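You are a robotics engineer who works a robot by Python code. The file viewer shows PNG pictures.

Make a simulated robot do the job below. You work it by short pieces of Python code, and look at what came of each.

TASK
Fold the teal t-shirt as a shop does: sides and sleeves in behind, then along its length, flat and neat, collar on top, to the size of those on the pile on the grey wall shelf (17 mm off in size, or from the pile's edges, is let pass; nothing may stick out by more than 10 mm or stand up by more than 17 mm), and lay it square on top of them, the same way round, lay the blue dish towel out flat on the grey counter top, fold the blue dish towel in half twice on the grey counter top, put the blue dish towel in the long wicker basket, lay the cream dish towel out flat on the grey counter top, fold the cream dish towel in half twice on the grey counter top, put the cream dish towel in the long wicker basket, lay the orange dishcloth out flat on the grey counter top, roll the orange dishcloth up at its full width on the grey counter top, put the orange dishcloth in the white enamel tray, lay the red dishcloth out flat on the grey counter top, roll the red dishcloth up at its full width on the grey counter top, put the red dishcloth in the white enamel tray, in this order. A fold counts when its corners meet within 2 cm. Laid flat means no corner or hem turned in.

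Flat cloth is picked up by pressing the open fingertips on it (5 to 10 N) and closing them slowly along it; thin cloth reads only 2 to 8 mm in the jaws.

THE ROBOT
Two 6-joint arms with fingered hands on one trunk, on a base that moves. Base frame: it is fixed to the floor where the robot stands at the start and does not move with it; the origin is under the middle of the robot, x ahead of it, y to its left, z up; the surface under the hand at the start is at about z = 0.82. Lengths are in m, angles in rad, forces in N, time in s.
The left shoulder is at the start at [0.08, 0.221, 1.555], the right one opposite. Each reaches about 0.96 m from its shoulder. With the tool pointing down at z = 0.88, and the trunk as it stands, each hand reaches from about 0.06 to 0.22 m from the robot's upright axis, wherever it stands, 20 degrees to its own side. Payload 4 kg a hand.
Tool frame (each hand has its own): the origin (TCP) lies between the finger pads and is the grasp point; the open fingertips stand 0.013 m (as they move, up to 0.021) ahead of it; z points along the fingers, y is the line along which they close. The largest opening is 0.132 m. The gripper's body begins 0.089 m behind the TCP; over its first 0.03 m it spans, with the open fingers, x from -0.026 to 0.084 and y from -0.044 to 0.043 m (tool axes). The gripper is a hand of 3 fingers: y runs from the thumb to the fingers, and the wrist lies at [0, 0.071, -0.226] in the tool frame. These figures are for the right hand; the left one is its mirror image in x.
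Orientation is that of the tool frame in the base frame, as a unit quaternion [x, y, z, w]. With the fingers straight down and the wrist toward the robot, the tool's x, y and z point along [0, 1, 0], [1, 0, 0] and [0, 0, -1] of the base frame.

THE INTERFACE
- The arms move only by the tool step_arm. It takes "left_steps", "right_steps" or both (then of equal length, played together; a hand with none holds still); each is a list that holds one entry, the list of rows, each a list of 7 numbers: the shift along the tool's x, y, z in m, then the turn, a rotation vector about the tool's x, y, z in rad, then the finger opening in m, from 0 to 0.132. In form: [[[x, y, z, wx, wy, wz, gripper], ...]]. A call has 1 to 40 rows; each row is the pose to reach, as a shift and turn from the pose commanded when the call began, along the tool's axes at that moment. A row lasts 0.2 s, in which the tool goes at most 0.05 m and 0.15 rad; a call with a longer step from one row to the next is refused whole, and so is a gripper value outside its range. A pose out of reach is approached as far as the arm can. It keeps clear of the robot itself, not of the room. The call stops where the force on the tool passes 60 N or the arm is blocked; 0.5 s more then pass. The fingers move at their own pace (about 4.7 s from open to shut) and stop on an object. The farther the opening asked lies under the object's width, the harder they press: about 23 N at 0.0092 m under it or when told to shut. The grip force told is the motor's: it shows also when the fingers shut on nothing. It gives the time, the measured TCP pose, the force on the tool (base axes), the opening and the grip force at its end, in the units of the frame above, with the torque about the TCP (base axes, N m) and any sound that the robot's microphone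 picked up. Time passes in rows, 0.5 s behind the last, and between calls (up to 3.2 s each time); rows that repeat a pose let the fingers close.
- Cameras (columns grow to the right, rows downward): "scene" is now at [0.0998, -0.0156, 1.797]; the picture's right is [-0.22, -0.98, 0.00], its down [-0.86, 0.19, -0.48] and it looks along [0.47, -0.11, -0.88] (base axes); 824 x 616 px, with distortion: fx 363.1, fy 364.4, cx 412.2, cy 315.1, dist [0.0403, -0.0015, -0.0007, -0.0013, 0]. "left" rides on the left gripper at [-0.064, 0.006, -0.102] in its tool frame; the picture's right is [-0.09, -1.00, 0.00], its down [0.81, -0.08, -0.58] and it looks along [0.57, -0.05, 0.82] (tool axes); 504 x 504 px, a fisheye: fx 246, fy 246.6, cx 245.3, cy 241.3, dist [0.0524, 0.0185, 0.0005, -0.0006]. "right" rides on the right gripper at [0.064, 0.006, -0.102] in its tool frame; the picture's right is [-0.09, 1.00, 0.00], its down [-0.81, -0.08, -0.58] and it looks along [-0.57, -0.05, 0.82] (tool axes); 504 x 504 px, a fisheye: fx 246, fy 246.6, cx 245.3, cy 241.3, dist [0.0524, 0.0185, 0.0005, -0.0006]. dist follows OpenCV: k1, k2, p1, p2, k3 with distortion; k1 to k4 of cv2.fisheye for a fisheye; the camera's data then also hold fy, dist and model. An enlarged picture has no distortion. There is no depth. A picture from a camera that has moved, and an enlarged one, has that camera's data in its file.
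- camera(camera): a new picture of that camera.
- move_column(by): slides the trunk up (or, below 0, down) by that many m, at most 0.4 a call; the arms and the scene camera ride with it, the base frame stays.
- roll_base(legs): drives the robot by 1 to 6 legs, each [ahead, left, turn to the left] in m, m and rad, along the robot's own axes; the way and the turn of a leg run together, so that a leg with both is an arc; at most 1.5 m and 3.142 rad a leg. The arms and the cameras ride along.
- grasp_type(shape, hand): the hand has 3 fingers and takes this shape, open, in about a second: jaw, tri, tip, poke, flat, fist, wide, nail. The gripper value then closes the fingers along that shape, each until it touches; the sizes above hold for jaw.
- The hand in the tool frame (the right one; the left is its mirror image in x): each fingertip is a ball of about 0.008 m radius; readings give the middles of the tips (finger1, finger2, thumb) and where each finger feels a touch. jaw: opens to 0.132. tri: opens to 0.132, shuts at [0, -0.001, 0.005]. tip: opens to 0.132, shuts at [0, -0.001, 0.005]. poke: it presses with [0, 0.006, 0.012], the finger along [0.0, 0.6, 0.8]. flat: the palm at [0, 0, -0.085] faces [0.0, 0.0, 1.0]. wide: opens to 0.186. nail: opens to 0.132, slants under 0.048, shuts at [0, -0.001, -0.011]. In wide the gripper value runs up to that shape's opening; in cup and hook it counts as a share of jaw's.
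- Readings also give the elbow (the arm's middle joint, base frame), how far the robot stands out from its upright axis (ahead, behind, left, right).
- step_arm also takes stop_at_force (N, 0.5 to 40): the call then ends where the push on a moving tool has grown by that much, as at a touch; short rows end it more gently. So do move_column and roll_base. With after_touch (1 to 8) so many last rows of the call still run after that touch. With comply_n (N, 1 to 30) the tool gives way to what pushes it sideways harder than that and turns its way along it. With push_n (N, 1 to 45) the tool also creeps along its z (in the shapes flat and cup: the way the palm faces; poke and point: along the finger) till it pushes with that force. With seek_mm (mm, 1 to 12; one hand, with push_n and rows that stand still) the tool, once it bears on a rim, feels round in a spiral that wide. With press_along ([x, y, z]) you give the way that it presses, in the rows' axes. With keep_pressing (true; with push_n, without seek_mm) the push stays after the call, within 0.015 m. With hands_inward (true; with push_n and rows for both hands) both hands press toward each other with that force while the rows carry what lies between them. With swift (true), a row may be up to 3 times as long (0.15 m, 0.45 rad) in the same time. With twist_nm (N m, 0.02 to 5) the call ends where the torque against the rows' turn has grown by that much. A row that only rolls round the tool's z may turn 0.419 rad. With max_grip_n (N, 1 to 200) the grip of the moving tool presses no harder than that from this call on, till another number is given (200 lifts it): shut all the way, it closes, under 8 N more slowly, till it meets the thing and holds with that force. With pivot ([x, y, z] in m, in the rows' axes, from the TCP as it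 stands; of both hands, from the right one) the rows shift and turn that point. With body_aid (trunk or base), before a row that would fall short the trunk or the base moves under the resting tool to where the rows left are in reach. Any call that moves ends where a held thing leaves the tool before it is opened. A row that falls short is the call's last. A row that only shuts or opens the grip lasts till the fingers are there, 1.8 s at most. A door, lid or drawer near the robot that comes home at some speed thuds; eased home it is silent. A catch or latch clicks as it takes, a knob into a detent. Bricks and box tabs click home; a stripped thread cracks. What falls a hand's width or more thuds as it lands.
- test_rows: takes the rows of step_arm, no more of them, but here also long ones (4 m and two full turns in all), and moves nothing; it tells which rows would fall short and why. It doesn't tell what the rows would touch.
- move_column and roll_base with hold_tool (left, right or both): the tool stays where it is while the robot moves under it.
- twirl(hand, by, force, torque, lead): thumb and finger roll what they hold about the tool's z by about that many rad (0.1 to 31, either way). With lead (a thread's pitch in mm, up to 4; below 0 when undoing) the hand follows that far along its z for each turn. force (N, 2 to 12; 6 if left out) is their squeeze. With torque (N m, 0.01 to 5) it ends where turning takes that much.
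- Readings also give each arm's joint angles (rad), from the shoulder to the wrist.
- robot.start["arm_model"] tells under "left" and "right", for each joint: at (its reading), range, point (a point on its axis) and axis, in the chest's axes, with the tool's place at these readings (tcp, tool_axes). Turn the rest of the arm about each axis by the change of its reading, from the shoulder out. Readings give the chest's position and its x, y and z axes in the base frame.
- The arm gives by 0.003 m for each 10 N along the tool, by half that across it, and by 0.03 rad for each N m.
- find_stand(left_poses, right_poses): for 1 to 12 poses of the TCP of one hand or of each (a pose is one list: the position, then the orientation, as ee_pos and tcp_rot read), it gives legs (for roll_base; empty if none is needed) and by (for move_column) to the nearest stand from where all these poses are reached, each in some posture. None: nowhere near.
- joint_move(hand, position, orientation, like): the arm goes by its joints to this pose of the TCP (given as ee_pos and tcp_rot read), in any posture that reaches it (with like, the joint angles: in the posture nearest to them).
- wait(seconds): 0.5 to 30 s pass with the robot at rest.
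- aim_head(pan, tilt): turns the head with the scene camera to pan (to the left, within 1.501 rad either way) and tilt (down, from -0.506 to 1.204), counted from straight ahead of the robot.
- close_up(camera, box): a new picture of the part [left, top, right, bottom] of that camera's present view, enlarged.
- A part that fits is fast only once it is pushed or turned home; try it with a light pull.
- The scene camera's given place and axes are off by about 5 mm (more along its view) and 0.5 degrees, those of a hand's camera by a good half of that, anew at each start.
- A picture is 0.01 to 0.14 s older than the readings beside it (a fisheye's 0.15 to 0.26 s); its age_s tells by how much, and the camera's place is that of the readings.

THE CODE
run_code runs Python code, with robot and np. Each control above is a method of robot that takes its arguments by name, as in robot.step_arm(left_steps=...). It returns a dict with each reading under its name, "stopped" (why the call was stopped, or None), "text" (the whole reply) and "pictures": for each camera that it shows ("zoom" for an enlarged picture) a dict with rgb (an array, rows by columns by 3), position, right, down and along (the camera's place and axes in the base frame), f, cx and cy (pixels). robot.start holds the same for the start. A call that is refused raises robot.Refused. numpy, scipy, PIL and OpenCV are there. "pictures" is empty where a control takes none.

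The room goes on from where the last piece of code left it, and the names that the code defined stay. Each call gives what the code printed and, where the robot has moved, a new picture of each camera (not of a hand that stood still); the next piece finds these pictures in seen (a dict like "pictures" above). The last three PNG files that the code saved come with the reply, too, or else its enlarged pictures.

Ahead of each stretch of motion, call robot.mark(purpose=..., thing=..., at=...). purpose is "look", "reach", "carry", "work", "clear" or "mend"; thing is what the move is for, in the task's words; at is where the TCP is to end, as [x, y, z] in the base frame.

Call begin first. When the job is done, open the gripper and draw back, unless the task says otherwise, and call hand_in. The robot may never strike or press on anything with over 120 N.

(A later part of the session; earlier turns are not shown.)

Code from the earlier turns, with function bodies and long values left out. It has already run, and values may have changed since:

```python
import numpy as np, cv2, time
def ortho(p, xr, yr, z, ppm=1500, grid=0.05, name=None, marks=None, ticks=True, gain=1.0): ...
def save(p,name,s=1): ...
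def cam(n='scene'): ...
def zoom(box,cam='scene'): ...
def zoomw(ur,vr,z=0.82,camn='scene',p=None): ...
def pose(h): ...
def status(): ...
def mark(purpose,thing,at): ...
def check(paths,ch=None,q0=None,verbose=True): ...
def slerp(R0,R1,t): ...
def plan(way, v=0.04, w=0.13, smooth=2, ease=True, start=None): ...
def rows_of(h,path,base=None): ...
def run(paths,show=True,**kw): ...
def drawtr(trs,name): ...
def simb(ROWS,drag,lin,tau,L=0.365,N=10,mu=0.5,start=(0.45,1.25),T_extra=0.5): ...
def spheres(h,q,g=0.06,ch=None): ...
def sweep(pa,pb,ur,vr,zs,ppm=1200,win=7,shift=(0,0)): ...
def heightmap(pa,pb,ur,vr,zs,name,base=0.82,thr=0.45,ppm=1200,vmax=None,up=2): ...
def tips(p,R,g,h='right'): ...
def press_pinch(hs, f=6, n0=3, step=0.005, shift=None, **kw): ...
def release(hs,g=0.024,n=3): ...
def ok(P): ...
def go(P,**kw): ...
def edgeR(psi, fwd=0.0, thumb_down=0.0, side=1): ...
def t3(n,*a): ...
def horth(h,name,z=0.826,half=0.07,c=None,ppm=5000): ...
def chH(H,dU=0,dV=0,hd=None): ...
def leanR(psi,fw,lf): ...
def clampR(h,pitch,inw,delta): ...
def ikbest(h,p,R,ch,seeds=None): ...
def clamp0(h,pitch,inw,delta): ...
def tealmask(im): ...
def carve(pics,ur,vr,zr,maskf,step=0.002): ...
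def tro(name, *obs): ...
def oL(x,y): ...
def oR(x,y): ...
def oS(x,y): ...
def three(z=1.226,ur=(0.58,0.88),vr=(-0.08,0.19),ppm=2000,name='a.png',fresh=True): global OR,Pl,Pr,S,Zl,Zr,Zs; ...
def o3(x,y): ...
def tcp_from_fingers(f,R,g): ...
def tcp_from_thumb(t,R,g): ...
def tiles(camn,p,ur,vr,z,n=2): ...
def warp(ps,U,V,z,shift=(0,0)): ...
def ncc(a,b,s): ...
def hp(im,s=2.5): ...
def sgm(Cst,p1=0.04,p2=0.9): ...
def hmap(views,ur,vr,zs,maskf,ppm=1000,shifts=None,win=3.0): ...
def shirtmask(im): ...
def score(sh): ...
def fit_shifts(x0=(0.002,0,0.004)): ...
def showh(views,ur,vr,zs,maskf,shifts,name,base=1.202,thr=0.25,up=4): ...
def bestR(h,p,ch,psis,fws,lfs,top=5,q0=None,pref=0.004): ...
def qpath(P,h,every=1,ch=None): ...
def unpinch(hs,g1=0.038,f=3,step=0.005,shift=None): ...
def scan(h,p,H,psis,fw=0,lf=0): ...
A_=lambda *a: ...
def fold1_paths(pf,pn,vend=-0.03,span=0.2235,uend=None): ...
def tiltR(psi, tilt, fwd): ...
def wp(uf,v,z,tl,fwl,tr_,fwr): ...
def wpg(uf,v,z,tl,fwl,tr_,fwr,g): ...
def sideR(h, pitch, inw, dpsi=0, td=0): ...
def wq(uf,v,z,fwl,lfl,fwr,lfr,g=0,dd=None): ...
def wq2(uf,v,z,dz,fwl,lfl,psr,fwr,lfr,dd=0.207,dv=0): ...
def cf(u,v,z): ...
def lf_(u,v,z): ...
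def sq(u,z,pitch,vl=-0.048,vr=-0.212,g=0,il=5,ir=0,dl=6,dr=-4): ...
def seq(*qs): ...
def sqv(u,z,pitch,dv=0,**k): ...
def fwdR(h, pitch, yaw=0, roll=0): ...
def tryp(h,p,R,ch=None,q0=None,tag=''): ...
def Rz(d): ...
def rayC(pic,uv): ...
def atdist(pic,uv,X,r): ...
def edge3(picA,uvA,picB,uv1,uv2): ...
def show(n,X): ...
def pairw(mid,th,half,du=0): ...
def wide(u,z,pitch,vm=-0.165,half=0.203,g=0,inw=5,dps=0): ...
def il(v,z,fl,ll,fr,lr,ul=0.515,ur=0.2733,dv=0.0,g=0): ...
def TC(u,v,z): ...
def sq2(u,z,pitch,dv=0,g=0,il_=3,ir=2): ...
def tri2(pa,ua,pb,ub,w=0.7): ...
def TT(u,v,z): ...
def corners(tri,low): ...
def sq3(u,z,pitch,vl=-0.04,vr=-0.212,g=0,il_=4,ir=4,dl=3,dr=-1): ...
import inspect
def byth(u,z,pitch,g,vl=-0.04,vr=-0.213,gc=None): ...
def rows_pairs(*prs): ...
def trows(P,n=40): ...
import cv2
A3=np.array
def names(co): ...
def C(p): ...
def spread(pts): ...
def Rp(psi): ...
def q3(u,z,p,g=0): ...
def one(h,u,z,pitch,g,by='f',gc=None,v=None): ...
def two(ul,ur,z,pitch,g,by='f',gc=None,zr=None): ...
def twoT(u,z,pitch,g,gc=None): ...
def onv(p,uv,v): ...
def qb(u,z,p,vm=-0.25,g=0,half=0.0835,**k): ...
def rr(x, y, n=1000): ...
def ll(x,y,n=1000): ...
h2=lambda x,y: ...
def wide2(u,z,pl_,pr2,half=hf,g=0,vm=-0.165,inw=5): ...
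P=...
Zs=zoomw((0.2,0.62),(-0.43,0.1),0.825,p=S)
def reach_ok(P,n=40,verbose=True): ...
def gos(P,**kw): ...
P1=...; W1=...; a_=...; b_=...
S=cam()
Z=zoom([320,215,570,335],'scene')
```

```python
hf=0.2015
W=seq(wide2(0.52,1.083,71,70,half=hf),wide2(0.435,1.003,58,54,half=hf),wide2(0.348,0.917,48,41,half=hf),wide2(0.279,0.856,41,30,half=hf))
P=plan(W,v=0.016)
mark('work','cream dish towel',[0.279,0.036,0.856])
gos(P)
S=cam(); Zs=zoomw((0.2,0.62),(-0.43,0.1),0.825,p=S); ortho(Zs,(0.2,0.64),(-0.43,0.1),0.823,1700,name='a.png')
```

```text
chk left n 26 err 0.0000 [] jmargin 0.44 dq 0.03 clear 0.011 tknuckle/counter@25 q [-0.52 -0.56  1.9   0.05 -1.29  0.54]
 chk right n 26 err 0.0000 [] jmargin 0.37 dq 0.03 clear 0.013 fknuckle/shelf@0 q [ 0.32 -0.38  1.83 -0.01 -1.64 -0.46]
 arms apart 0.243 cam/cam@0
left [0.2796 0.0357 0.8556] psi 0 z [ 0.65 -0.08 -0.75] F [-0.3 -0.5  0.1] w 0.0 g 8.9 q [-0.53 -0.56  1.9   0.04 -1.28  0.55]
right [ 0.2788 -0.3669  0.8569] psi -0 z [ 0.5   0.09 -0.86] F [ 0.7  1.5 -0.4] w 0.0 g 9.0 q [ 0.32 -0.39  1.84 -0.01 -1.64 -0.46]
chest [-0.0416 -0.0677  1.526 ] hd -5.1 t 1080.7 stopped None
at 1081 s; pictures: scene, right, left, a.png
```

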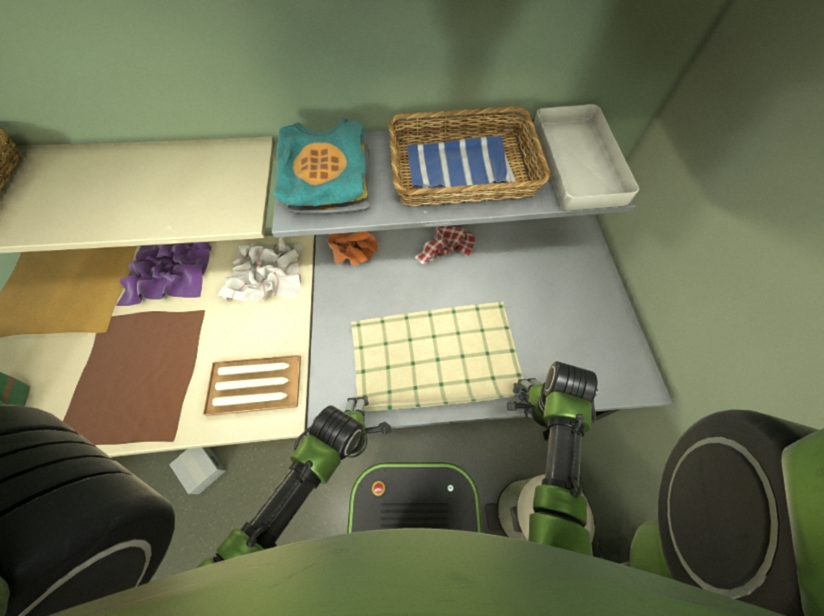

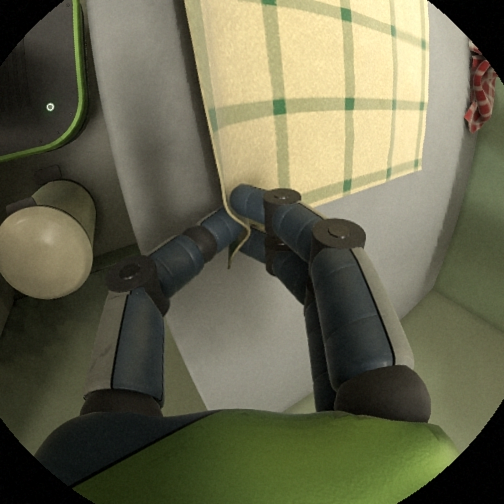

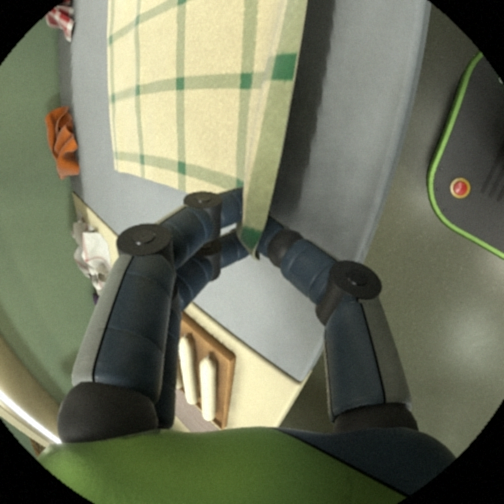

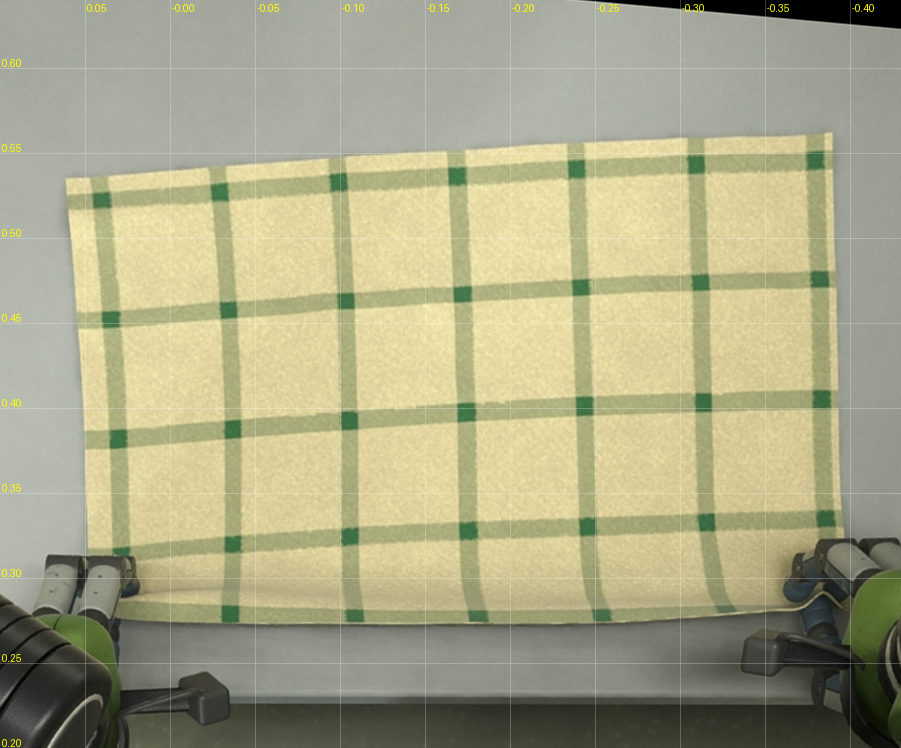

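```python
pl,Rl=pose('left'); pr_,Rr=pose('right')
def thumb_of(p_,R_,g_): return tips(p_,R_,g_)[2]
tl=thumb_of(pl,Rl,0.002); tr=thumb_of(pr_,Rr,0.002); print(tl,tr)
def bt(t,R_,g_,gc=None): return (tcp_from_thumb(A3(t),R_,g_),R_,g_ if gc is None else gc)
Rr2=sideR('right',24,5,0); Rr3=sideR('right',15,5,0)
tl1=tl+A3([-0.021,0.002,-0.007]); tr1=tr+A3([0,-0.001,-0.008])
Wl=[bt(tl+A3([-0.006,0,-0.001]),Rl,0.002,0),bt(tl+A3([-0.013,0.001,-0.003]),Rl,0.002,0),bt(tl+A3([-0.018,0.002,-0.006]),Rl,0.002,0),bt(tl1,Rl,0.002,0),
    bt(tl1,Rl,0.008,0.013),bt(tl1,Rl,0.013,0.018),bt(tl1,Rl,0.019,0.024),bt(tl1,Rl,0.024,0.03),
    bt(tl1+A3([-0.006,0.005,0]),Rl,0.03),bt(tl1+A3([-0.016,0.013,0]),Rl,0.034),bt(tl1+A3([-0.028,0.023,0.002]),Rl,0.036),bt(tl1+A3([-0.04,0.033,0.008]),Rl,0.036),bt(tl1+A3([-0.046,0.04,0.025]),Rl,0.036),bt(tl1+A3([-0.046,0.042,0.045]),Rl,0.036)]
Wr=[bt(tr+A3([0,0,-0.002]),Rr,0.002,0),bt(tr+A3([0,0,-0.004]),Rr,0.002,0),bt(tr+A3([0,-0.001,-0.006]),slerp(Rr,Rr2,0.3),0.002,0),bt(tr1,slerp(Rr,Rr2,0.5),0.002,0),
    bt(tr1,slerp(Rr,Rr2,0.6),0.008,0.013),bt(tr1,slerp(Rr,Rr2,0.7),0.013,0.018),bt(tr1,slerp(Rr,Rr2,0.8),0.019,0.024),bt(tr1,Rr2,0.024,0.03),
    bt(tr1+A3([-0.005,-0.006,0]),slerp(Rr2,Rr3,0.2),0.03),bt(tr1+A3([-0.013,-0.016,0]),slerp(Rr2,Rr3,0.5),0.034),bt(tr1+A3([-0.022,-0.028,0]),slerp(Rr2,Rr3,0.8),0.036),bt(tr1+A3([-0.029,-0.042,0.004]),Rr3,0.036),bt(tr1+A3([-0.03,-0.052,0.02]),Rr3,0.036),bt(tr1+A3([-0.025,-0.055,0.04]),Rr3,0.036)]
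P={'left':Wl,'right':Wr}
mark('clear','cream dish towel',list(Wl[-1][0]))
gos(P)
S=cam(); Zs=zoomw((0.2,0.62),(-0.43,0.1),0.825,p=S); ortho(Zs,(0.2,0.64),(-0.43,0.1),0.823,1700,name='a.png')
```

```text
[0.2746 0.0354 0.846 ] [ 0.2721 -0.3665  0.8485]
 chk left n 14 err 0.0001 [] jmargin 0.37 dq 0.07 clear 0.010 tknuckle/counter@0 q [-0.46 -0.78  2.13  0.05 -1.3   0.49]
 chk right n 14 err 0.0062 [13] jmargin 0.00 dq 0.05 clear 0.018 tknuckle/counter@3 q [ 0.42 -0.2   1.81 -0.17 -2.01 -0.59]
 arms apart 0.246 cam/cam@0
left [0.2248 0.08   0.905 ] psi 0 z [ 0.65 -0.08 -0.75] F [ 0.3 -0.5  0.1] w 0.0357 g 0.0 q [-0.48 -0.78  2.13  0.05 -1.3   0.5 ]
right [ 0.2715 -0.4221  0.8893] psi -0 z [ 0.26  0.09 -0.96] F [ 0.1  1.3 -0.9] w 0.0358 g 0.1 q [ 0.42 -0.21  1.82 -0.16 -2.01 -0.59]
chest [-0.0416 -0.0676  1.526 ] hd -5.1 t 1084.2 stopped None
at 1084 s; pictures: scene, right, left, a.png
```

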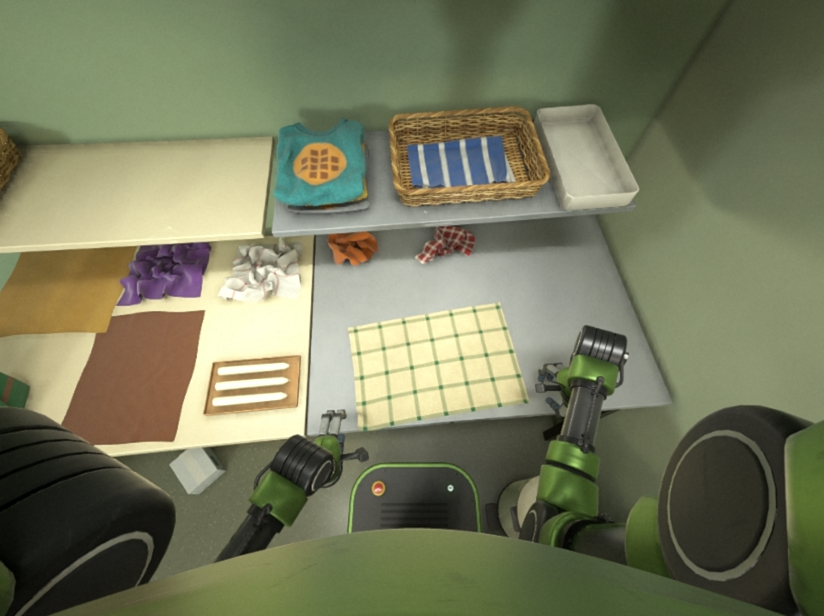

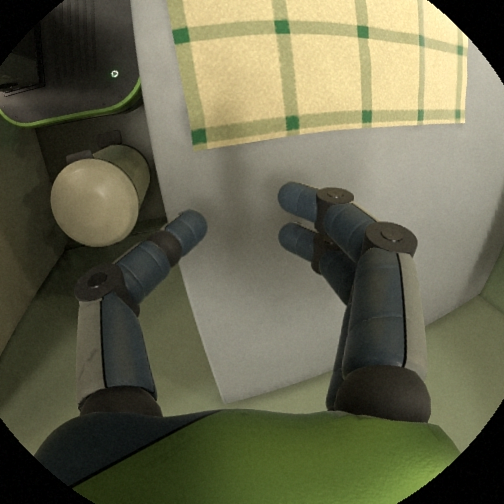

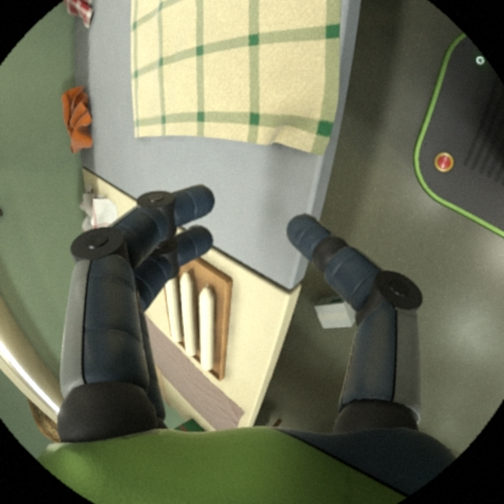

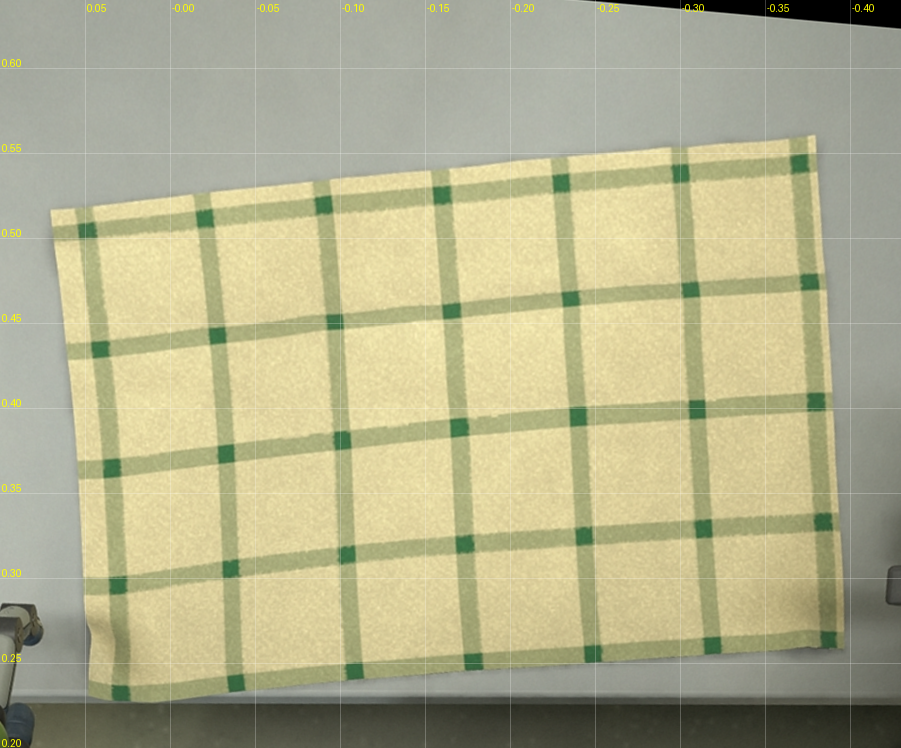

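```python
ZL=zoom([235,85,345,195],'left'); save(cv2.resize(ZL['rgb'],None,fx=1.5,fy=1.5,interpolation=cv2.INTER_CUBIC),'a.png')
Zc=zoomw((0.21,0.33),(-0.05,0.09),0.825,p=S); save(Zc['rgb'],'b.png')
ZR=zoom([160,70,280,190],'right'); save(ZR['rgb'],'c.png')
```

```text
at 1084 s; pictures: a.png, b.png, c.png
```

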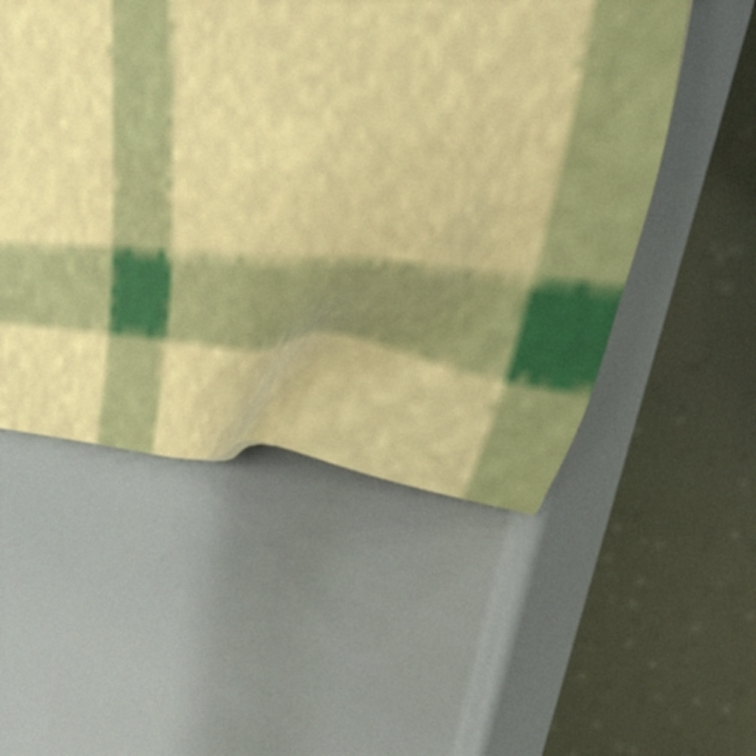

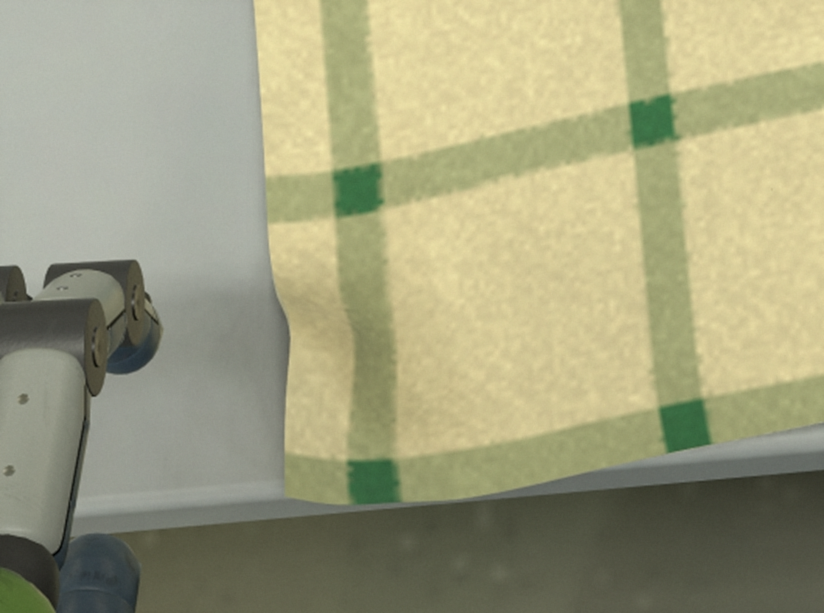

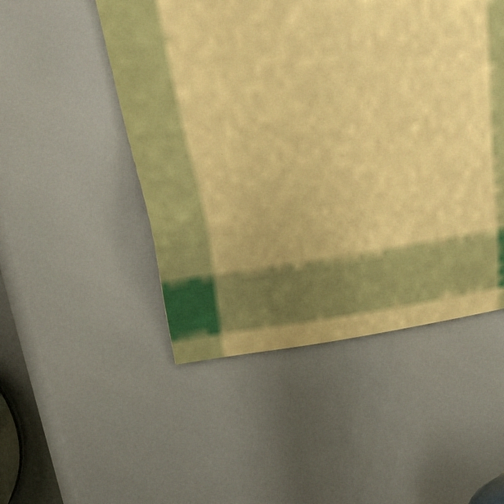

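```python
RLf=leanR(94,0,0); RRf=leanR(-86,0,0)
Wl=[(A3([0.30,0.04,0.92]),Rz(25)@sideR('left',22,2,0),0.036),(A3([0.42,-0.06,0.905]),leanR(70,6,0),0.036),(A3([0.509,-0.157,0.862]),RLf,0.036)]
Wr=[(A3([0.275,-0.36,0.895]),Rz(-25)@sideR('right',12,2,0),0.036),(A3([0.275,-0.26,0.89]),leanR(-62,3,0),0.036),(A3([0.268,-0.168,0.862]),RRf,0.036)]
P=plan({'left':Wl,'right':Wr},v=0.028,w=0.12)
mark('reach','cream dish towel',[0.509,-0.157,0.862])
gos(P)
```

```text
chk left n 19 err 0.0000 [] jmargin 0.18 dq 0.14 clear 0.027 wrist/shelf@18 q [-0.39  0.39  0.97  0.68 -1.06  1.87]
 chk right n 19 err 0.0346 [0, 1, 2, 3, 4, 5, 6, 7, 8, 9] jmargin 0.00 dq 0.16 clear 0.058 fknuckle/counter@18 q [-0.3  -0.3   1.78  0.7  -1.41  1.62]
 arms apart 0.086 palm/cam@15
right hand would fall short: row 1, 2, 3, 4, 5, 6, 7, 8, 9, 10, 11, 12, 13, 14 (row 1: joint 5 at its end (1 is at the shoulder); short by 0.004 m and 0.035 rad; another posture of the arm reaches the last pose; with body_aid the robot looks for a place from which the rows are in reach)
left fingertips at the last pose, as now b
NOT RUN
at 1084 s; pictures: scene
```

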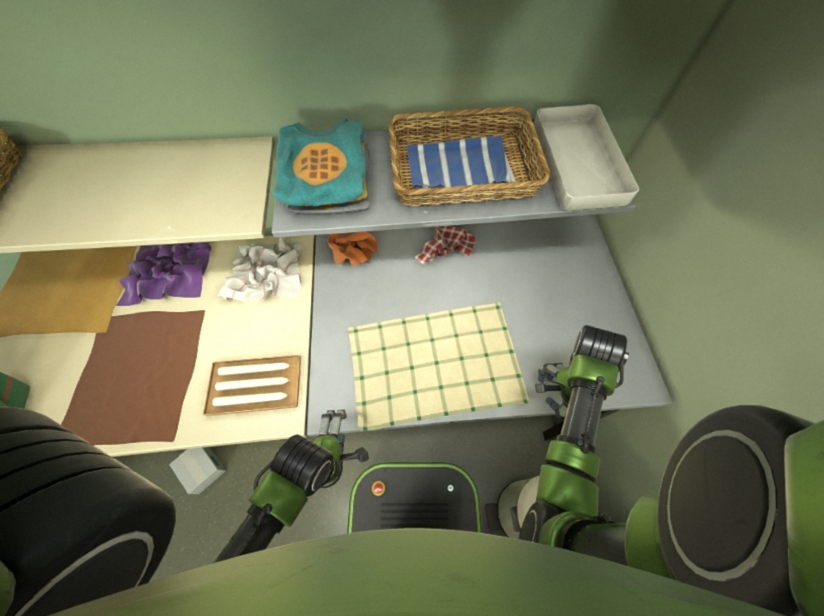

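```python
Wr=[(A3([0.28,-0.37,0.885]),Rz(-25)@sideR('right',21,0,0),0.036),(A3([0.278,-0.27,0.88]),Rz(-62)@sideR('right',14,0,0),0.036),(A3([0.268,-0.168,0.862]),RRf,0.036)]
P=plan({'left':Wl,'right':Wr},v=0.028,w=0.12)
gos(P)
```

```text
chk left n 19 err 0.0000 [] jmargin 0.18 dq 0.14 clear 0.027 wrist/shelf@18 q [-0.39  0.39  0.97  0.68 -1.06  1.87]
 chk right n 19 err 0.0022 [0] jmargin 0.00 dq 0.16 clear 0.058 tknuckle/counter@6 q [-0.3  -0.3   1.78  0.7  -1.41  1.62]
 arms apart 0.084 palm/cam@15
left [ 0.5088 -0.1571  0.8619] psi 94 z [-0. -0. -1.] F [-0.3 -1.  -0.5] w 0.0358 g 0.1 q [-0.39  0.38  1.    0.68 -1.08  1.87]
right [ 0.2682 -0.1686  0.8634] psi -86 z [-0. -0. -1.] F [1.  0.8 0.6] w 0.0358 g 0.0 q [-0.31 -0.31  1.79  0.7  -1.41  1.63]
chest [-0.0396 -0.0685  1.526 ] hd -5.1 t 1089.3 stopped None
at 1089 s; pictures: scene, right, left
```

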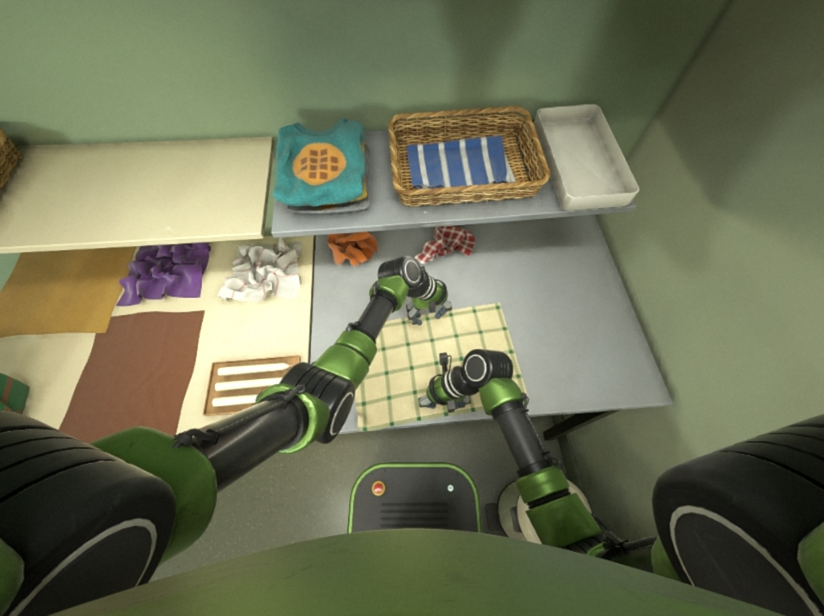

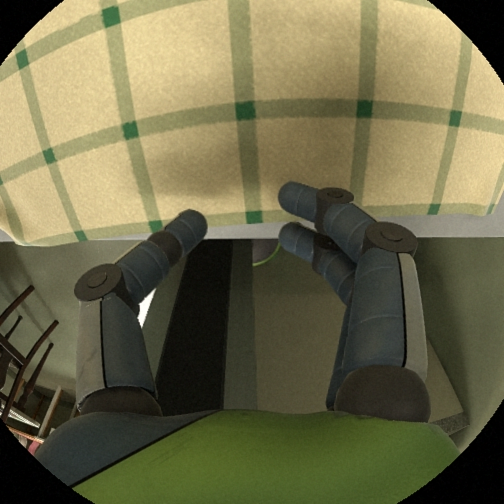

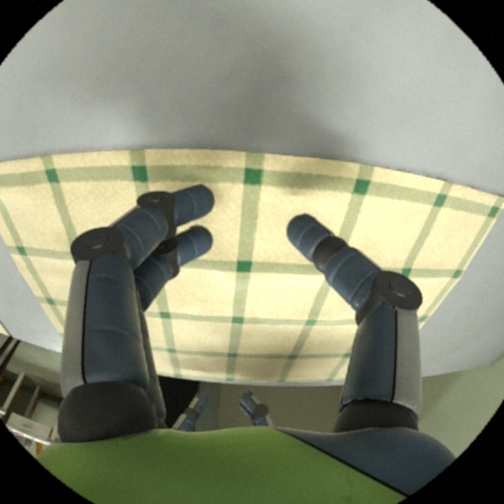

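```python
ZL=zoom([195,130,325,290],'left'); ZR=zoom([190,90,320,250],'right')
ortho(ZL,(0.445,0.555),(-0.205,-0.105),0.822,6000,grid=0.01,name='a.png')
ortho(ZR,(0.225,0.335),(-0.22,-0.12),0.822,6000,grid=0.01,name='b.png')
```

```text
at 1089 s; pictures: a.png, b.png
```

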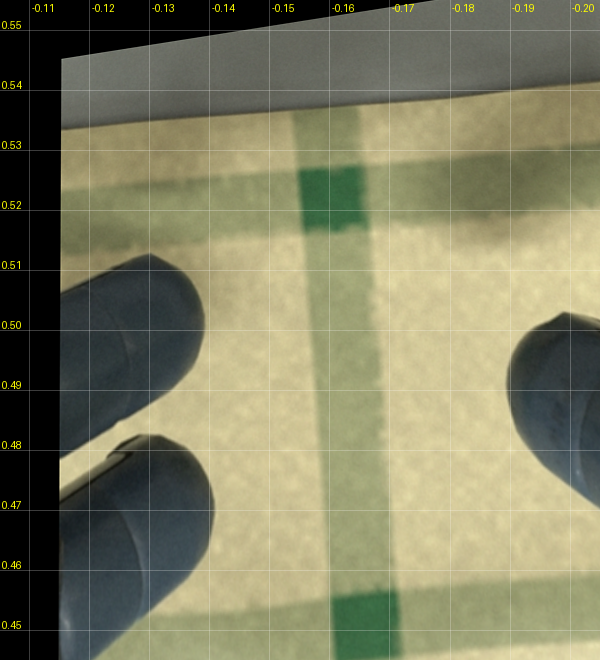

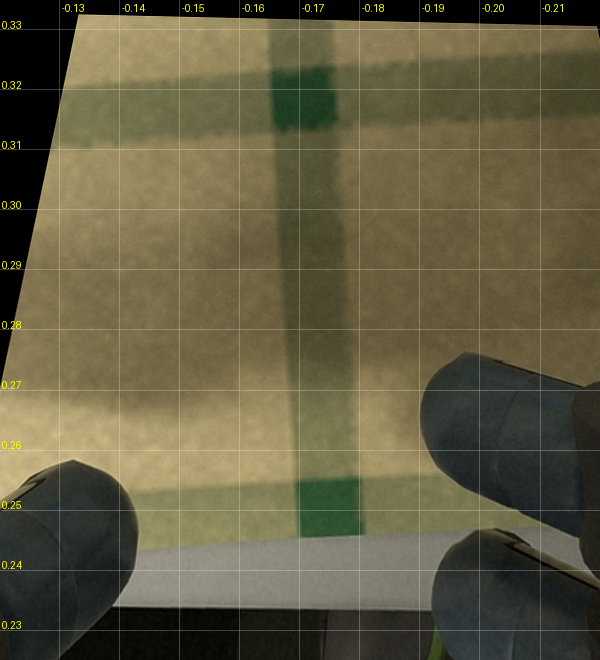

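```python
P=plan({'left':[(A3([0.510,-0.158,0.838]),RLf,0.036)],'right':[(A3([0.272,-0.1685,0.838]),RRf,0.036)]},v=0.012)
mark('reach','cream dish towel',[0.51,-0.158,0.833])
go(P,show=False)
status()
press_pinch(['left','right'],f=6)
ZL=zoom([175,130,335,290],'left'); ZR=zoom([165,110,325,270],'right')
save(np.hstack([ZL['rgb'],ZR['rgb']]),'a.png')
S=cam(); Zs=zoomw((0.2,0.62),(-0.43,0.1),0.825,p=S); ortho(Zs,(0.2,0.64),(-0.43,0.1),0.823,1700,name='b.png')
```

```text
chk left n 5 err 0.0000 [] jmargin 0.81 dq 0.05 clear 0.028 wrist/shelf@0 q [-0.39  0.43  0.84  0.71 -0.99  1.8 ]
 chk right n 5 err 0.0001 [] jmargin 0.60 dq 0.03 clear 0.034 tknuckle/counter@4 q [-0.3  -0.28  1.69  0.71 -1.36  1.58]
 arms apart 0.103 palm/cam@4
left [ 0.5106 -0.1577  0.8375] psi 94 z [ 0. -0. -1.] F [ 0.1 -0.9 -0.3] w 0.0358 g 0.0 q [-0.39  0.41  0.87  0.71 -1.    1.81]
right [ 0.2713 -0.168   0.838 ] psi -86 z [-0. -0. -1.] F [1.3 1.3 0.4] w 0.0358 g 0.1 q [-0.31 -0.28  1.7   0.71 -1.35  1.58]
chest [-0.0394 -0.0686  1.526 ] hd -5.1 t 1091.3 stopped None
left [ 0.5106 -0.1579  0.8331] psi 94 z [ 0.  0. -1.] F [-0.3 -1.1  5.7] w 0.0054 g 9.0 q [-0.39  0.42  0.84  0.72 -0.98  1.79]
right [ 0.2715 -0.1682  0.8335] psi -86 z [-0. -0. -1.] F [0.4 0.5 7.1] w 0.0056 g 9.2 q [-0.31 -0.28  1.68  0.71 -1.35  1.57]
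chest [-0.0409 -0.0684  1.5261] hd -5.1 t 1096.1 stopped None
left tips [[-0.0121, 0.0073, 0.0027], [0.0125, 0.0075, 0.0034], [-0.0002, -0.0072, 0.0017]]
right tips [[0.0118, 0.0074, 0.0047], [-0.0121, 0.0087, 0.004], [-0.0006, -0.0073, 0.0021]]
at 1096 s; pictures: scene, right, left, a.png, b.png
```

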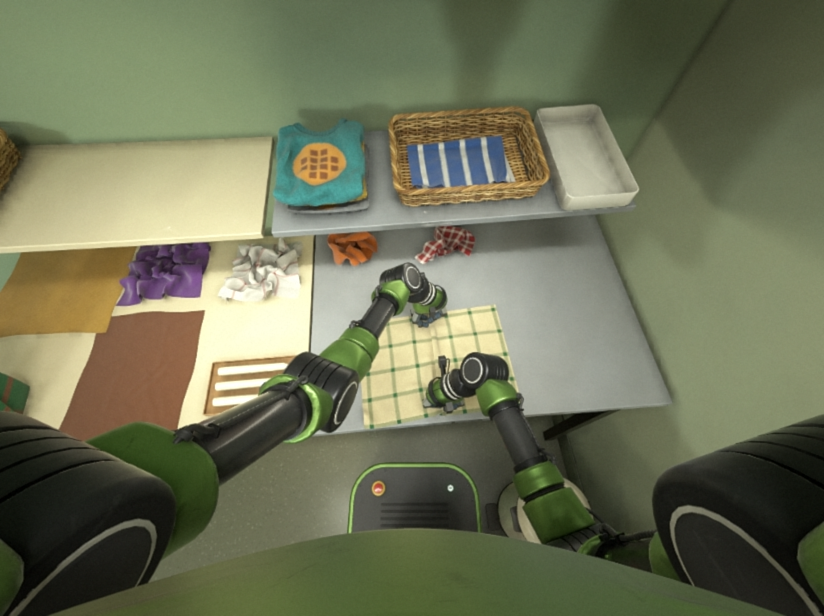

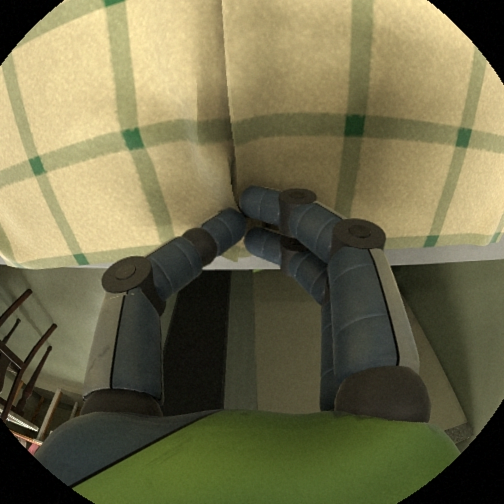

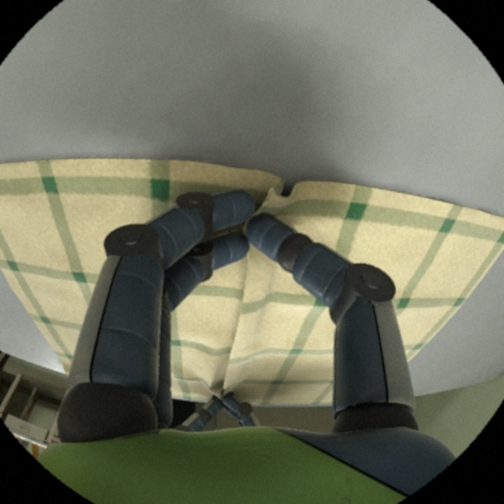

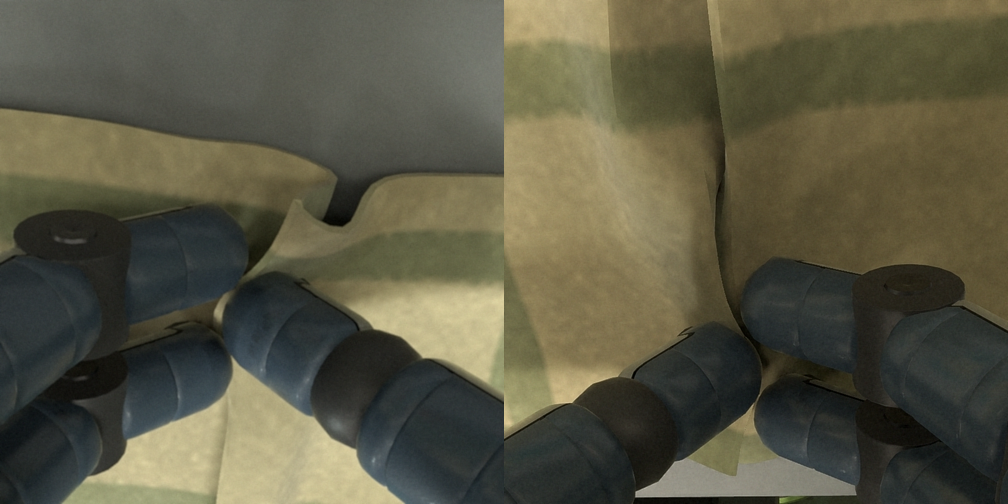

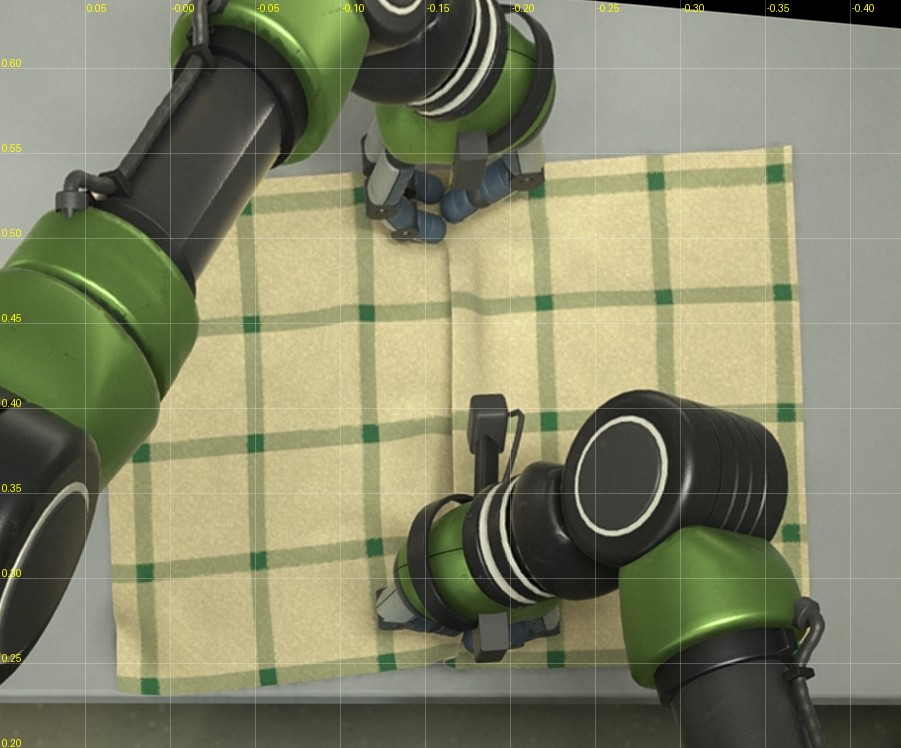

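```python
g7=lambda im:np.clip((im/255.)**0.7*255,0,255).astype(np.uint8)
ZL=zoom([225,165,310,260],'left'); ZR=zoom([200,180,290,280],'right')
save(np.hstack([g7(ZL['rgb']),g7(ZR['rgb'])]),'a.png')
ZL2=zoom([185,240,285,420],'left'); save(cv2.resize(ZL2['rgb'],None,fx=1.6,fy=1.6),'b.png')
```

```text
at 1096 s; pictures: a.png, b.png
```

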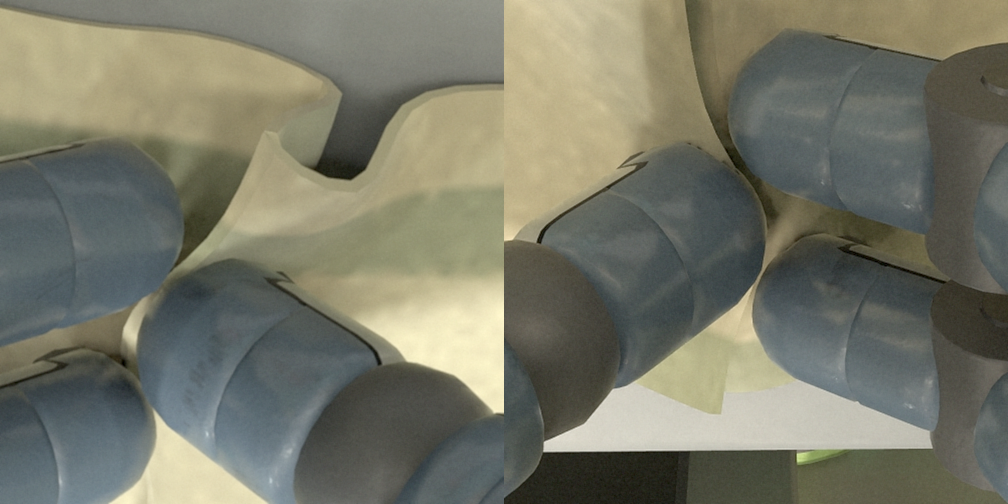

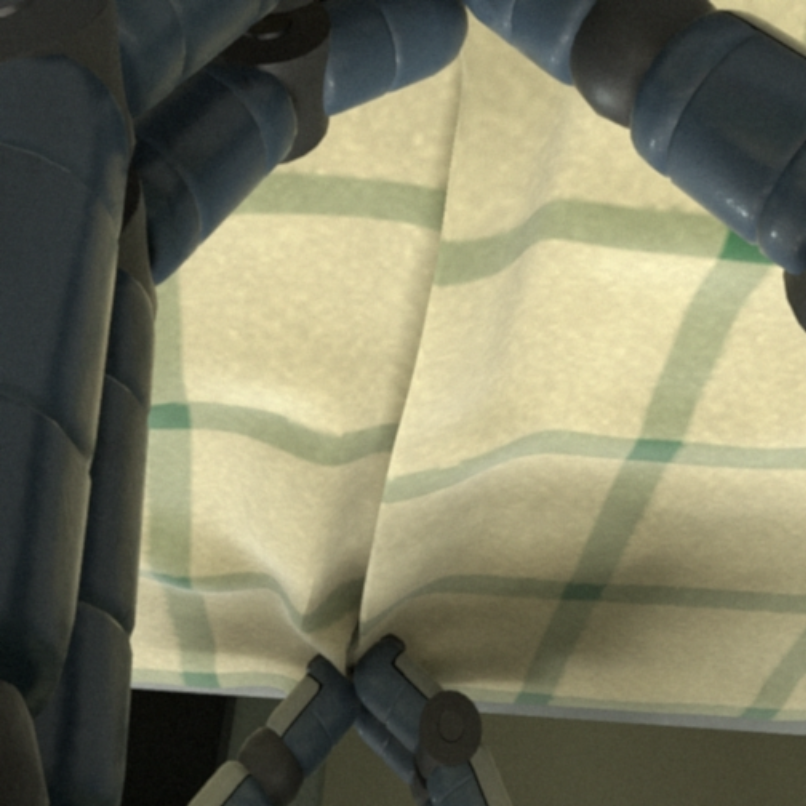

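```python
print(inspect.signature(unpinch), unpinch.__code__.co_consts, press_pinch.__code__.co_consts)
pl=pose('left')[0]; pr_=pose('right')[0]
gs=[0.008,0.013,0.018,0.023,0.028,0.033,0.037,0.039,0.039]
P={'left':[(A3([0.5106,-0.158,0.832]),RLf,g_) for g_ in gs]+[(A3([0.5106,-0.158,z_]),RLf,0.039) for z_ in [0.84,0.85]],'right':[(A3([0.2715,-0.1683,0.8322]),RRf,g_) for g_ in gs]+[(A3([0.2715,-0.1683,z_]),RRf,0.039) for z_ in [0.84,0.85]]}
mark('mend','cream dish towel',[0.5106,-0.158,0.85])
run(P)
S=cam(); Zs=zoomw((0.2,0.62),(-0.43,0.1),0.825,p=S); ortho(Zs,(0.2,0.64),(-0.43,0.1),0.823,1700,name='b.png')
```

```text
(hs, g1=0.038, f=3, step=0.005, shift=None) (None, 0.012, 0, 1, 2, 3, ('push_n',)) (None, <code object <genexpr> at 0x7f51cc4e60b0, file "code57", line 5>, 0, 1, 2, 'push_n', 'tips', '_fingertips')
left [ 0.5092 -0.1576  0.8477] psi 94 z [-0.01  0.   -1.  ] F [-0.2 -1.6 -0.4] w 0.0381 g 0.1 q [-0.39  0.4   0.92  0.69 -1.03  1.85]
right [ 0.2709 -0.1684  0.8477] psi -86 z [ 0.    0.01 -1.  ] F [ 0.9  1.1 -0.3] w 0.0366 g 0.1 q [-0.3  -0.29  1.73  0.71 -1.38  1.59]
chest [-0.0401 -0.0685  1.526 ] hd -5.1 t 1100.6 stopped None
at 1101 s; pictures: scene, right, left, b.png
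```

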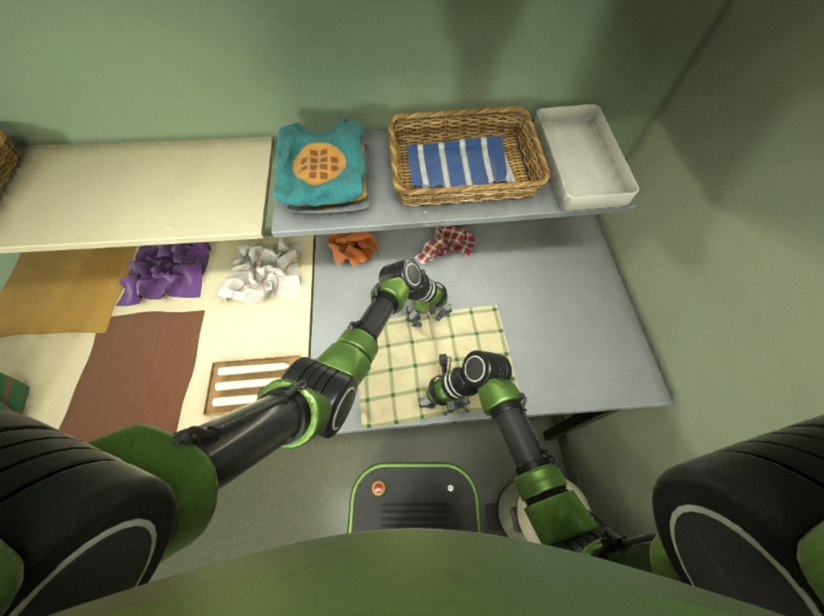

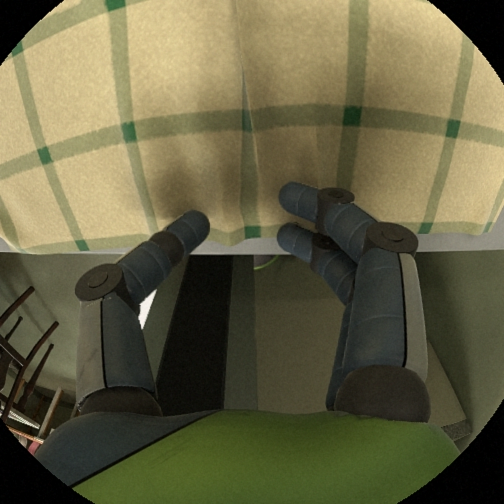

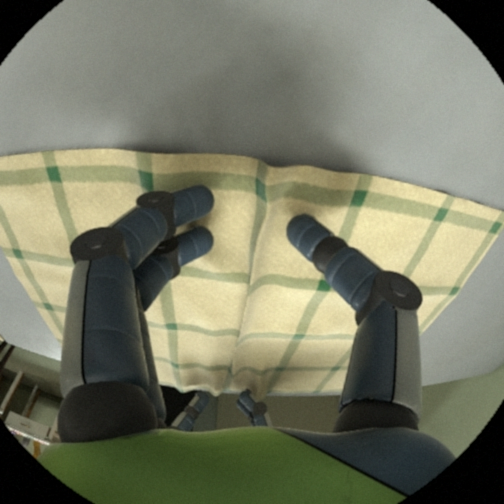

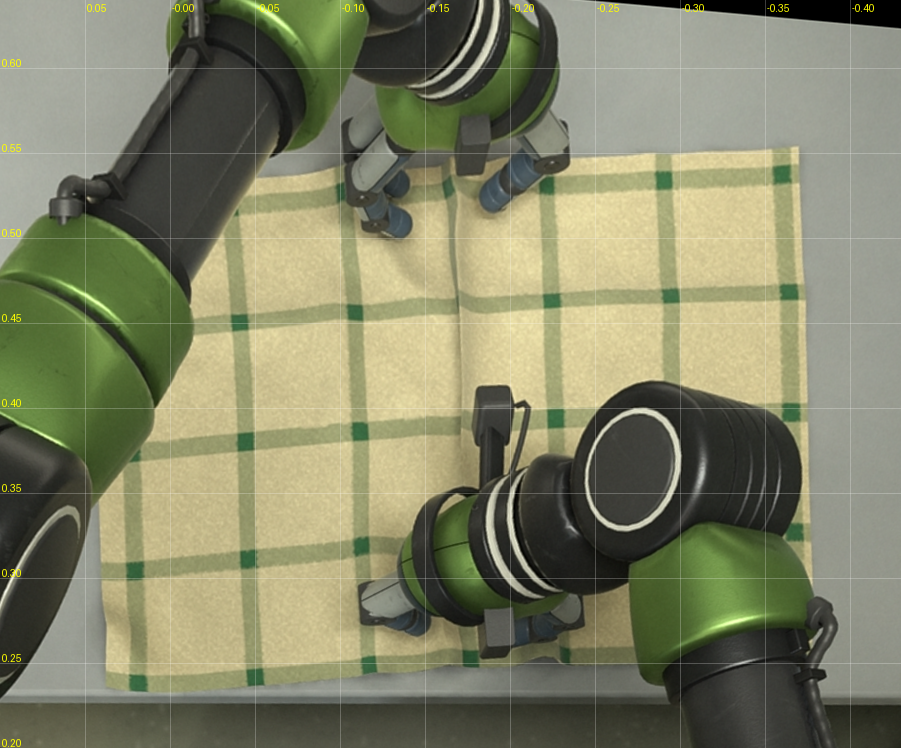

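```python
L=cam('left'); R_=cam('right')
ortho(L,(0.43,0.56),(-0.25,-0.08),0.822,5000,grid=0.01,name='a.png')
ortho(R_,(0.225,0.355),(-0.255,-0.085),0.822,5000,grid=0.01,name='b.png',gain=1.3)
```

```text
at 1101 s; pictures: a.png, b.png
```

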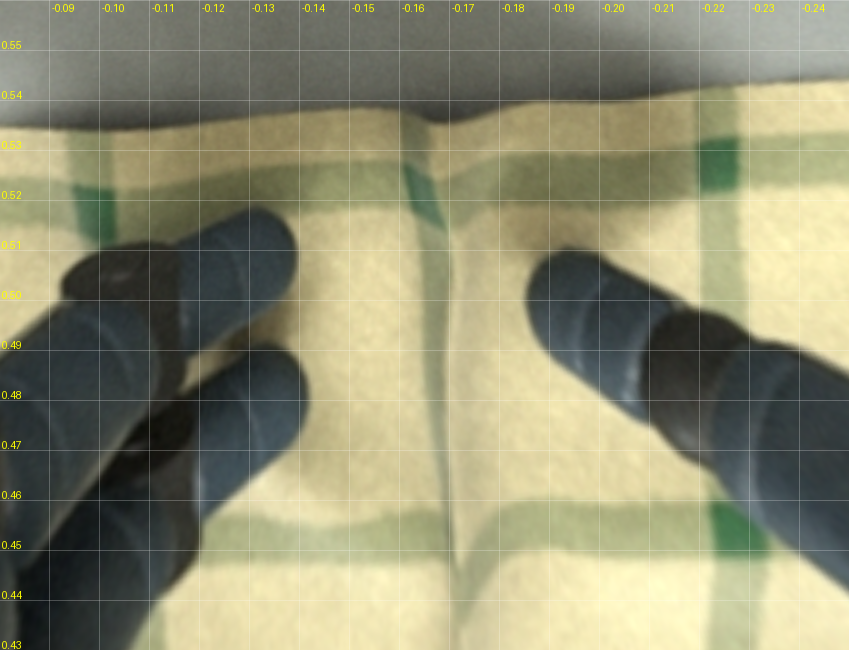

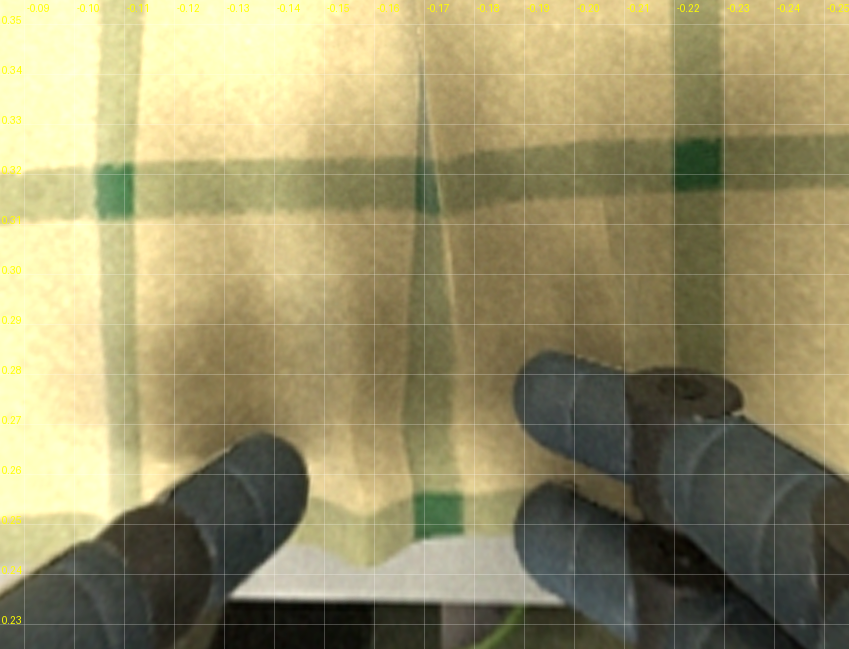

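```python
ZL=zoom([205,135,315,245],'left'); ZR=zoom([195,160,305,270],'right')
save(np.hstack([g7(ZL['rgb']),g7(ZR['rgb'])]),'a.png')
ZL2=zoom([160,250,320,410],'left'); save(cv2.resize(ZL2['rgb'],None,fx=1.8,fy=1.8),'b.png')
```

```text
at 1101 s; pictures: a.png, b.png
```

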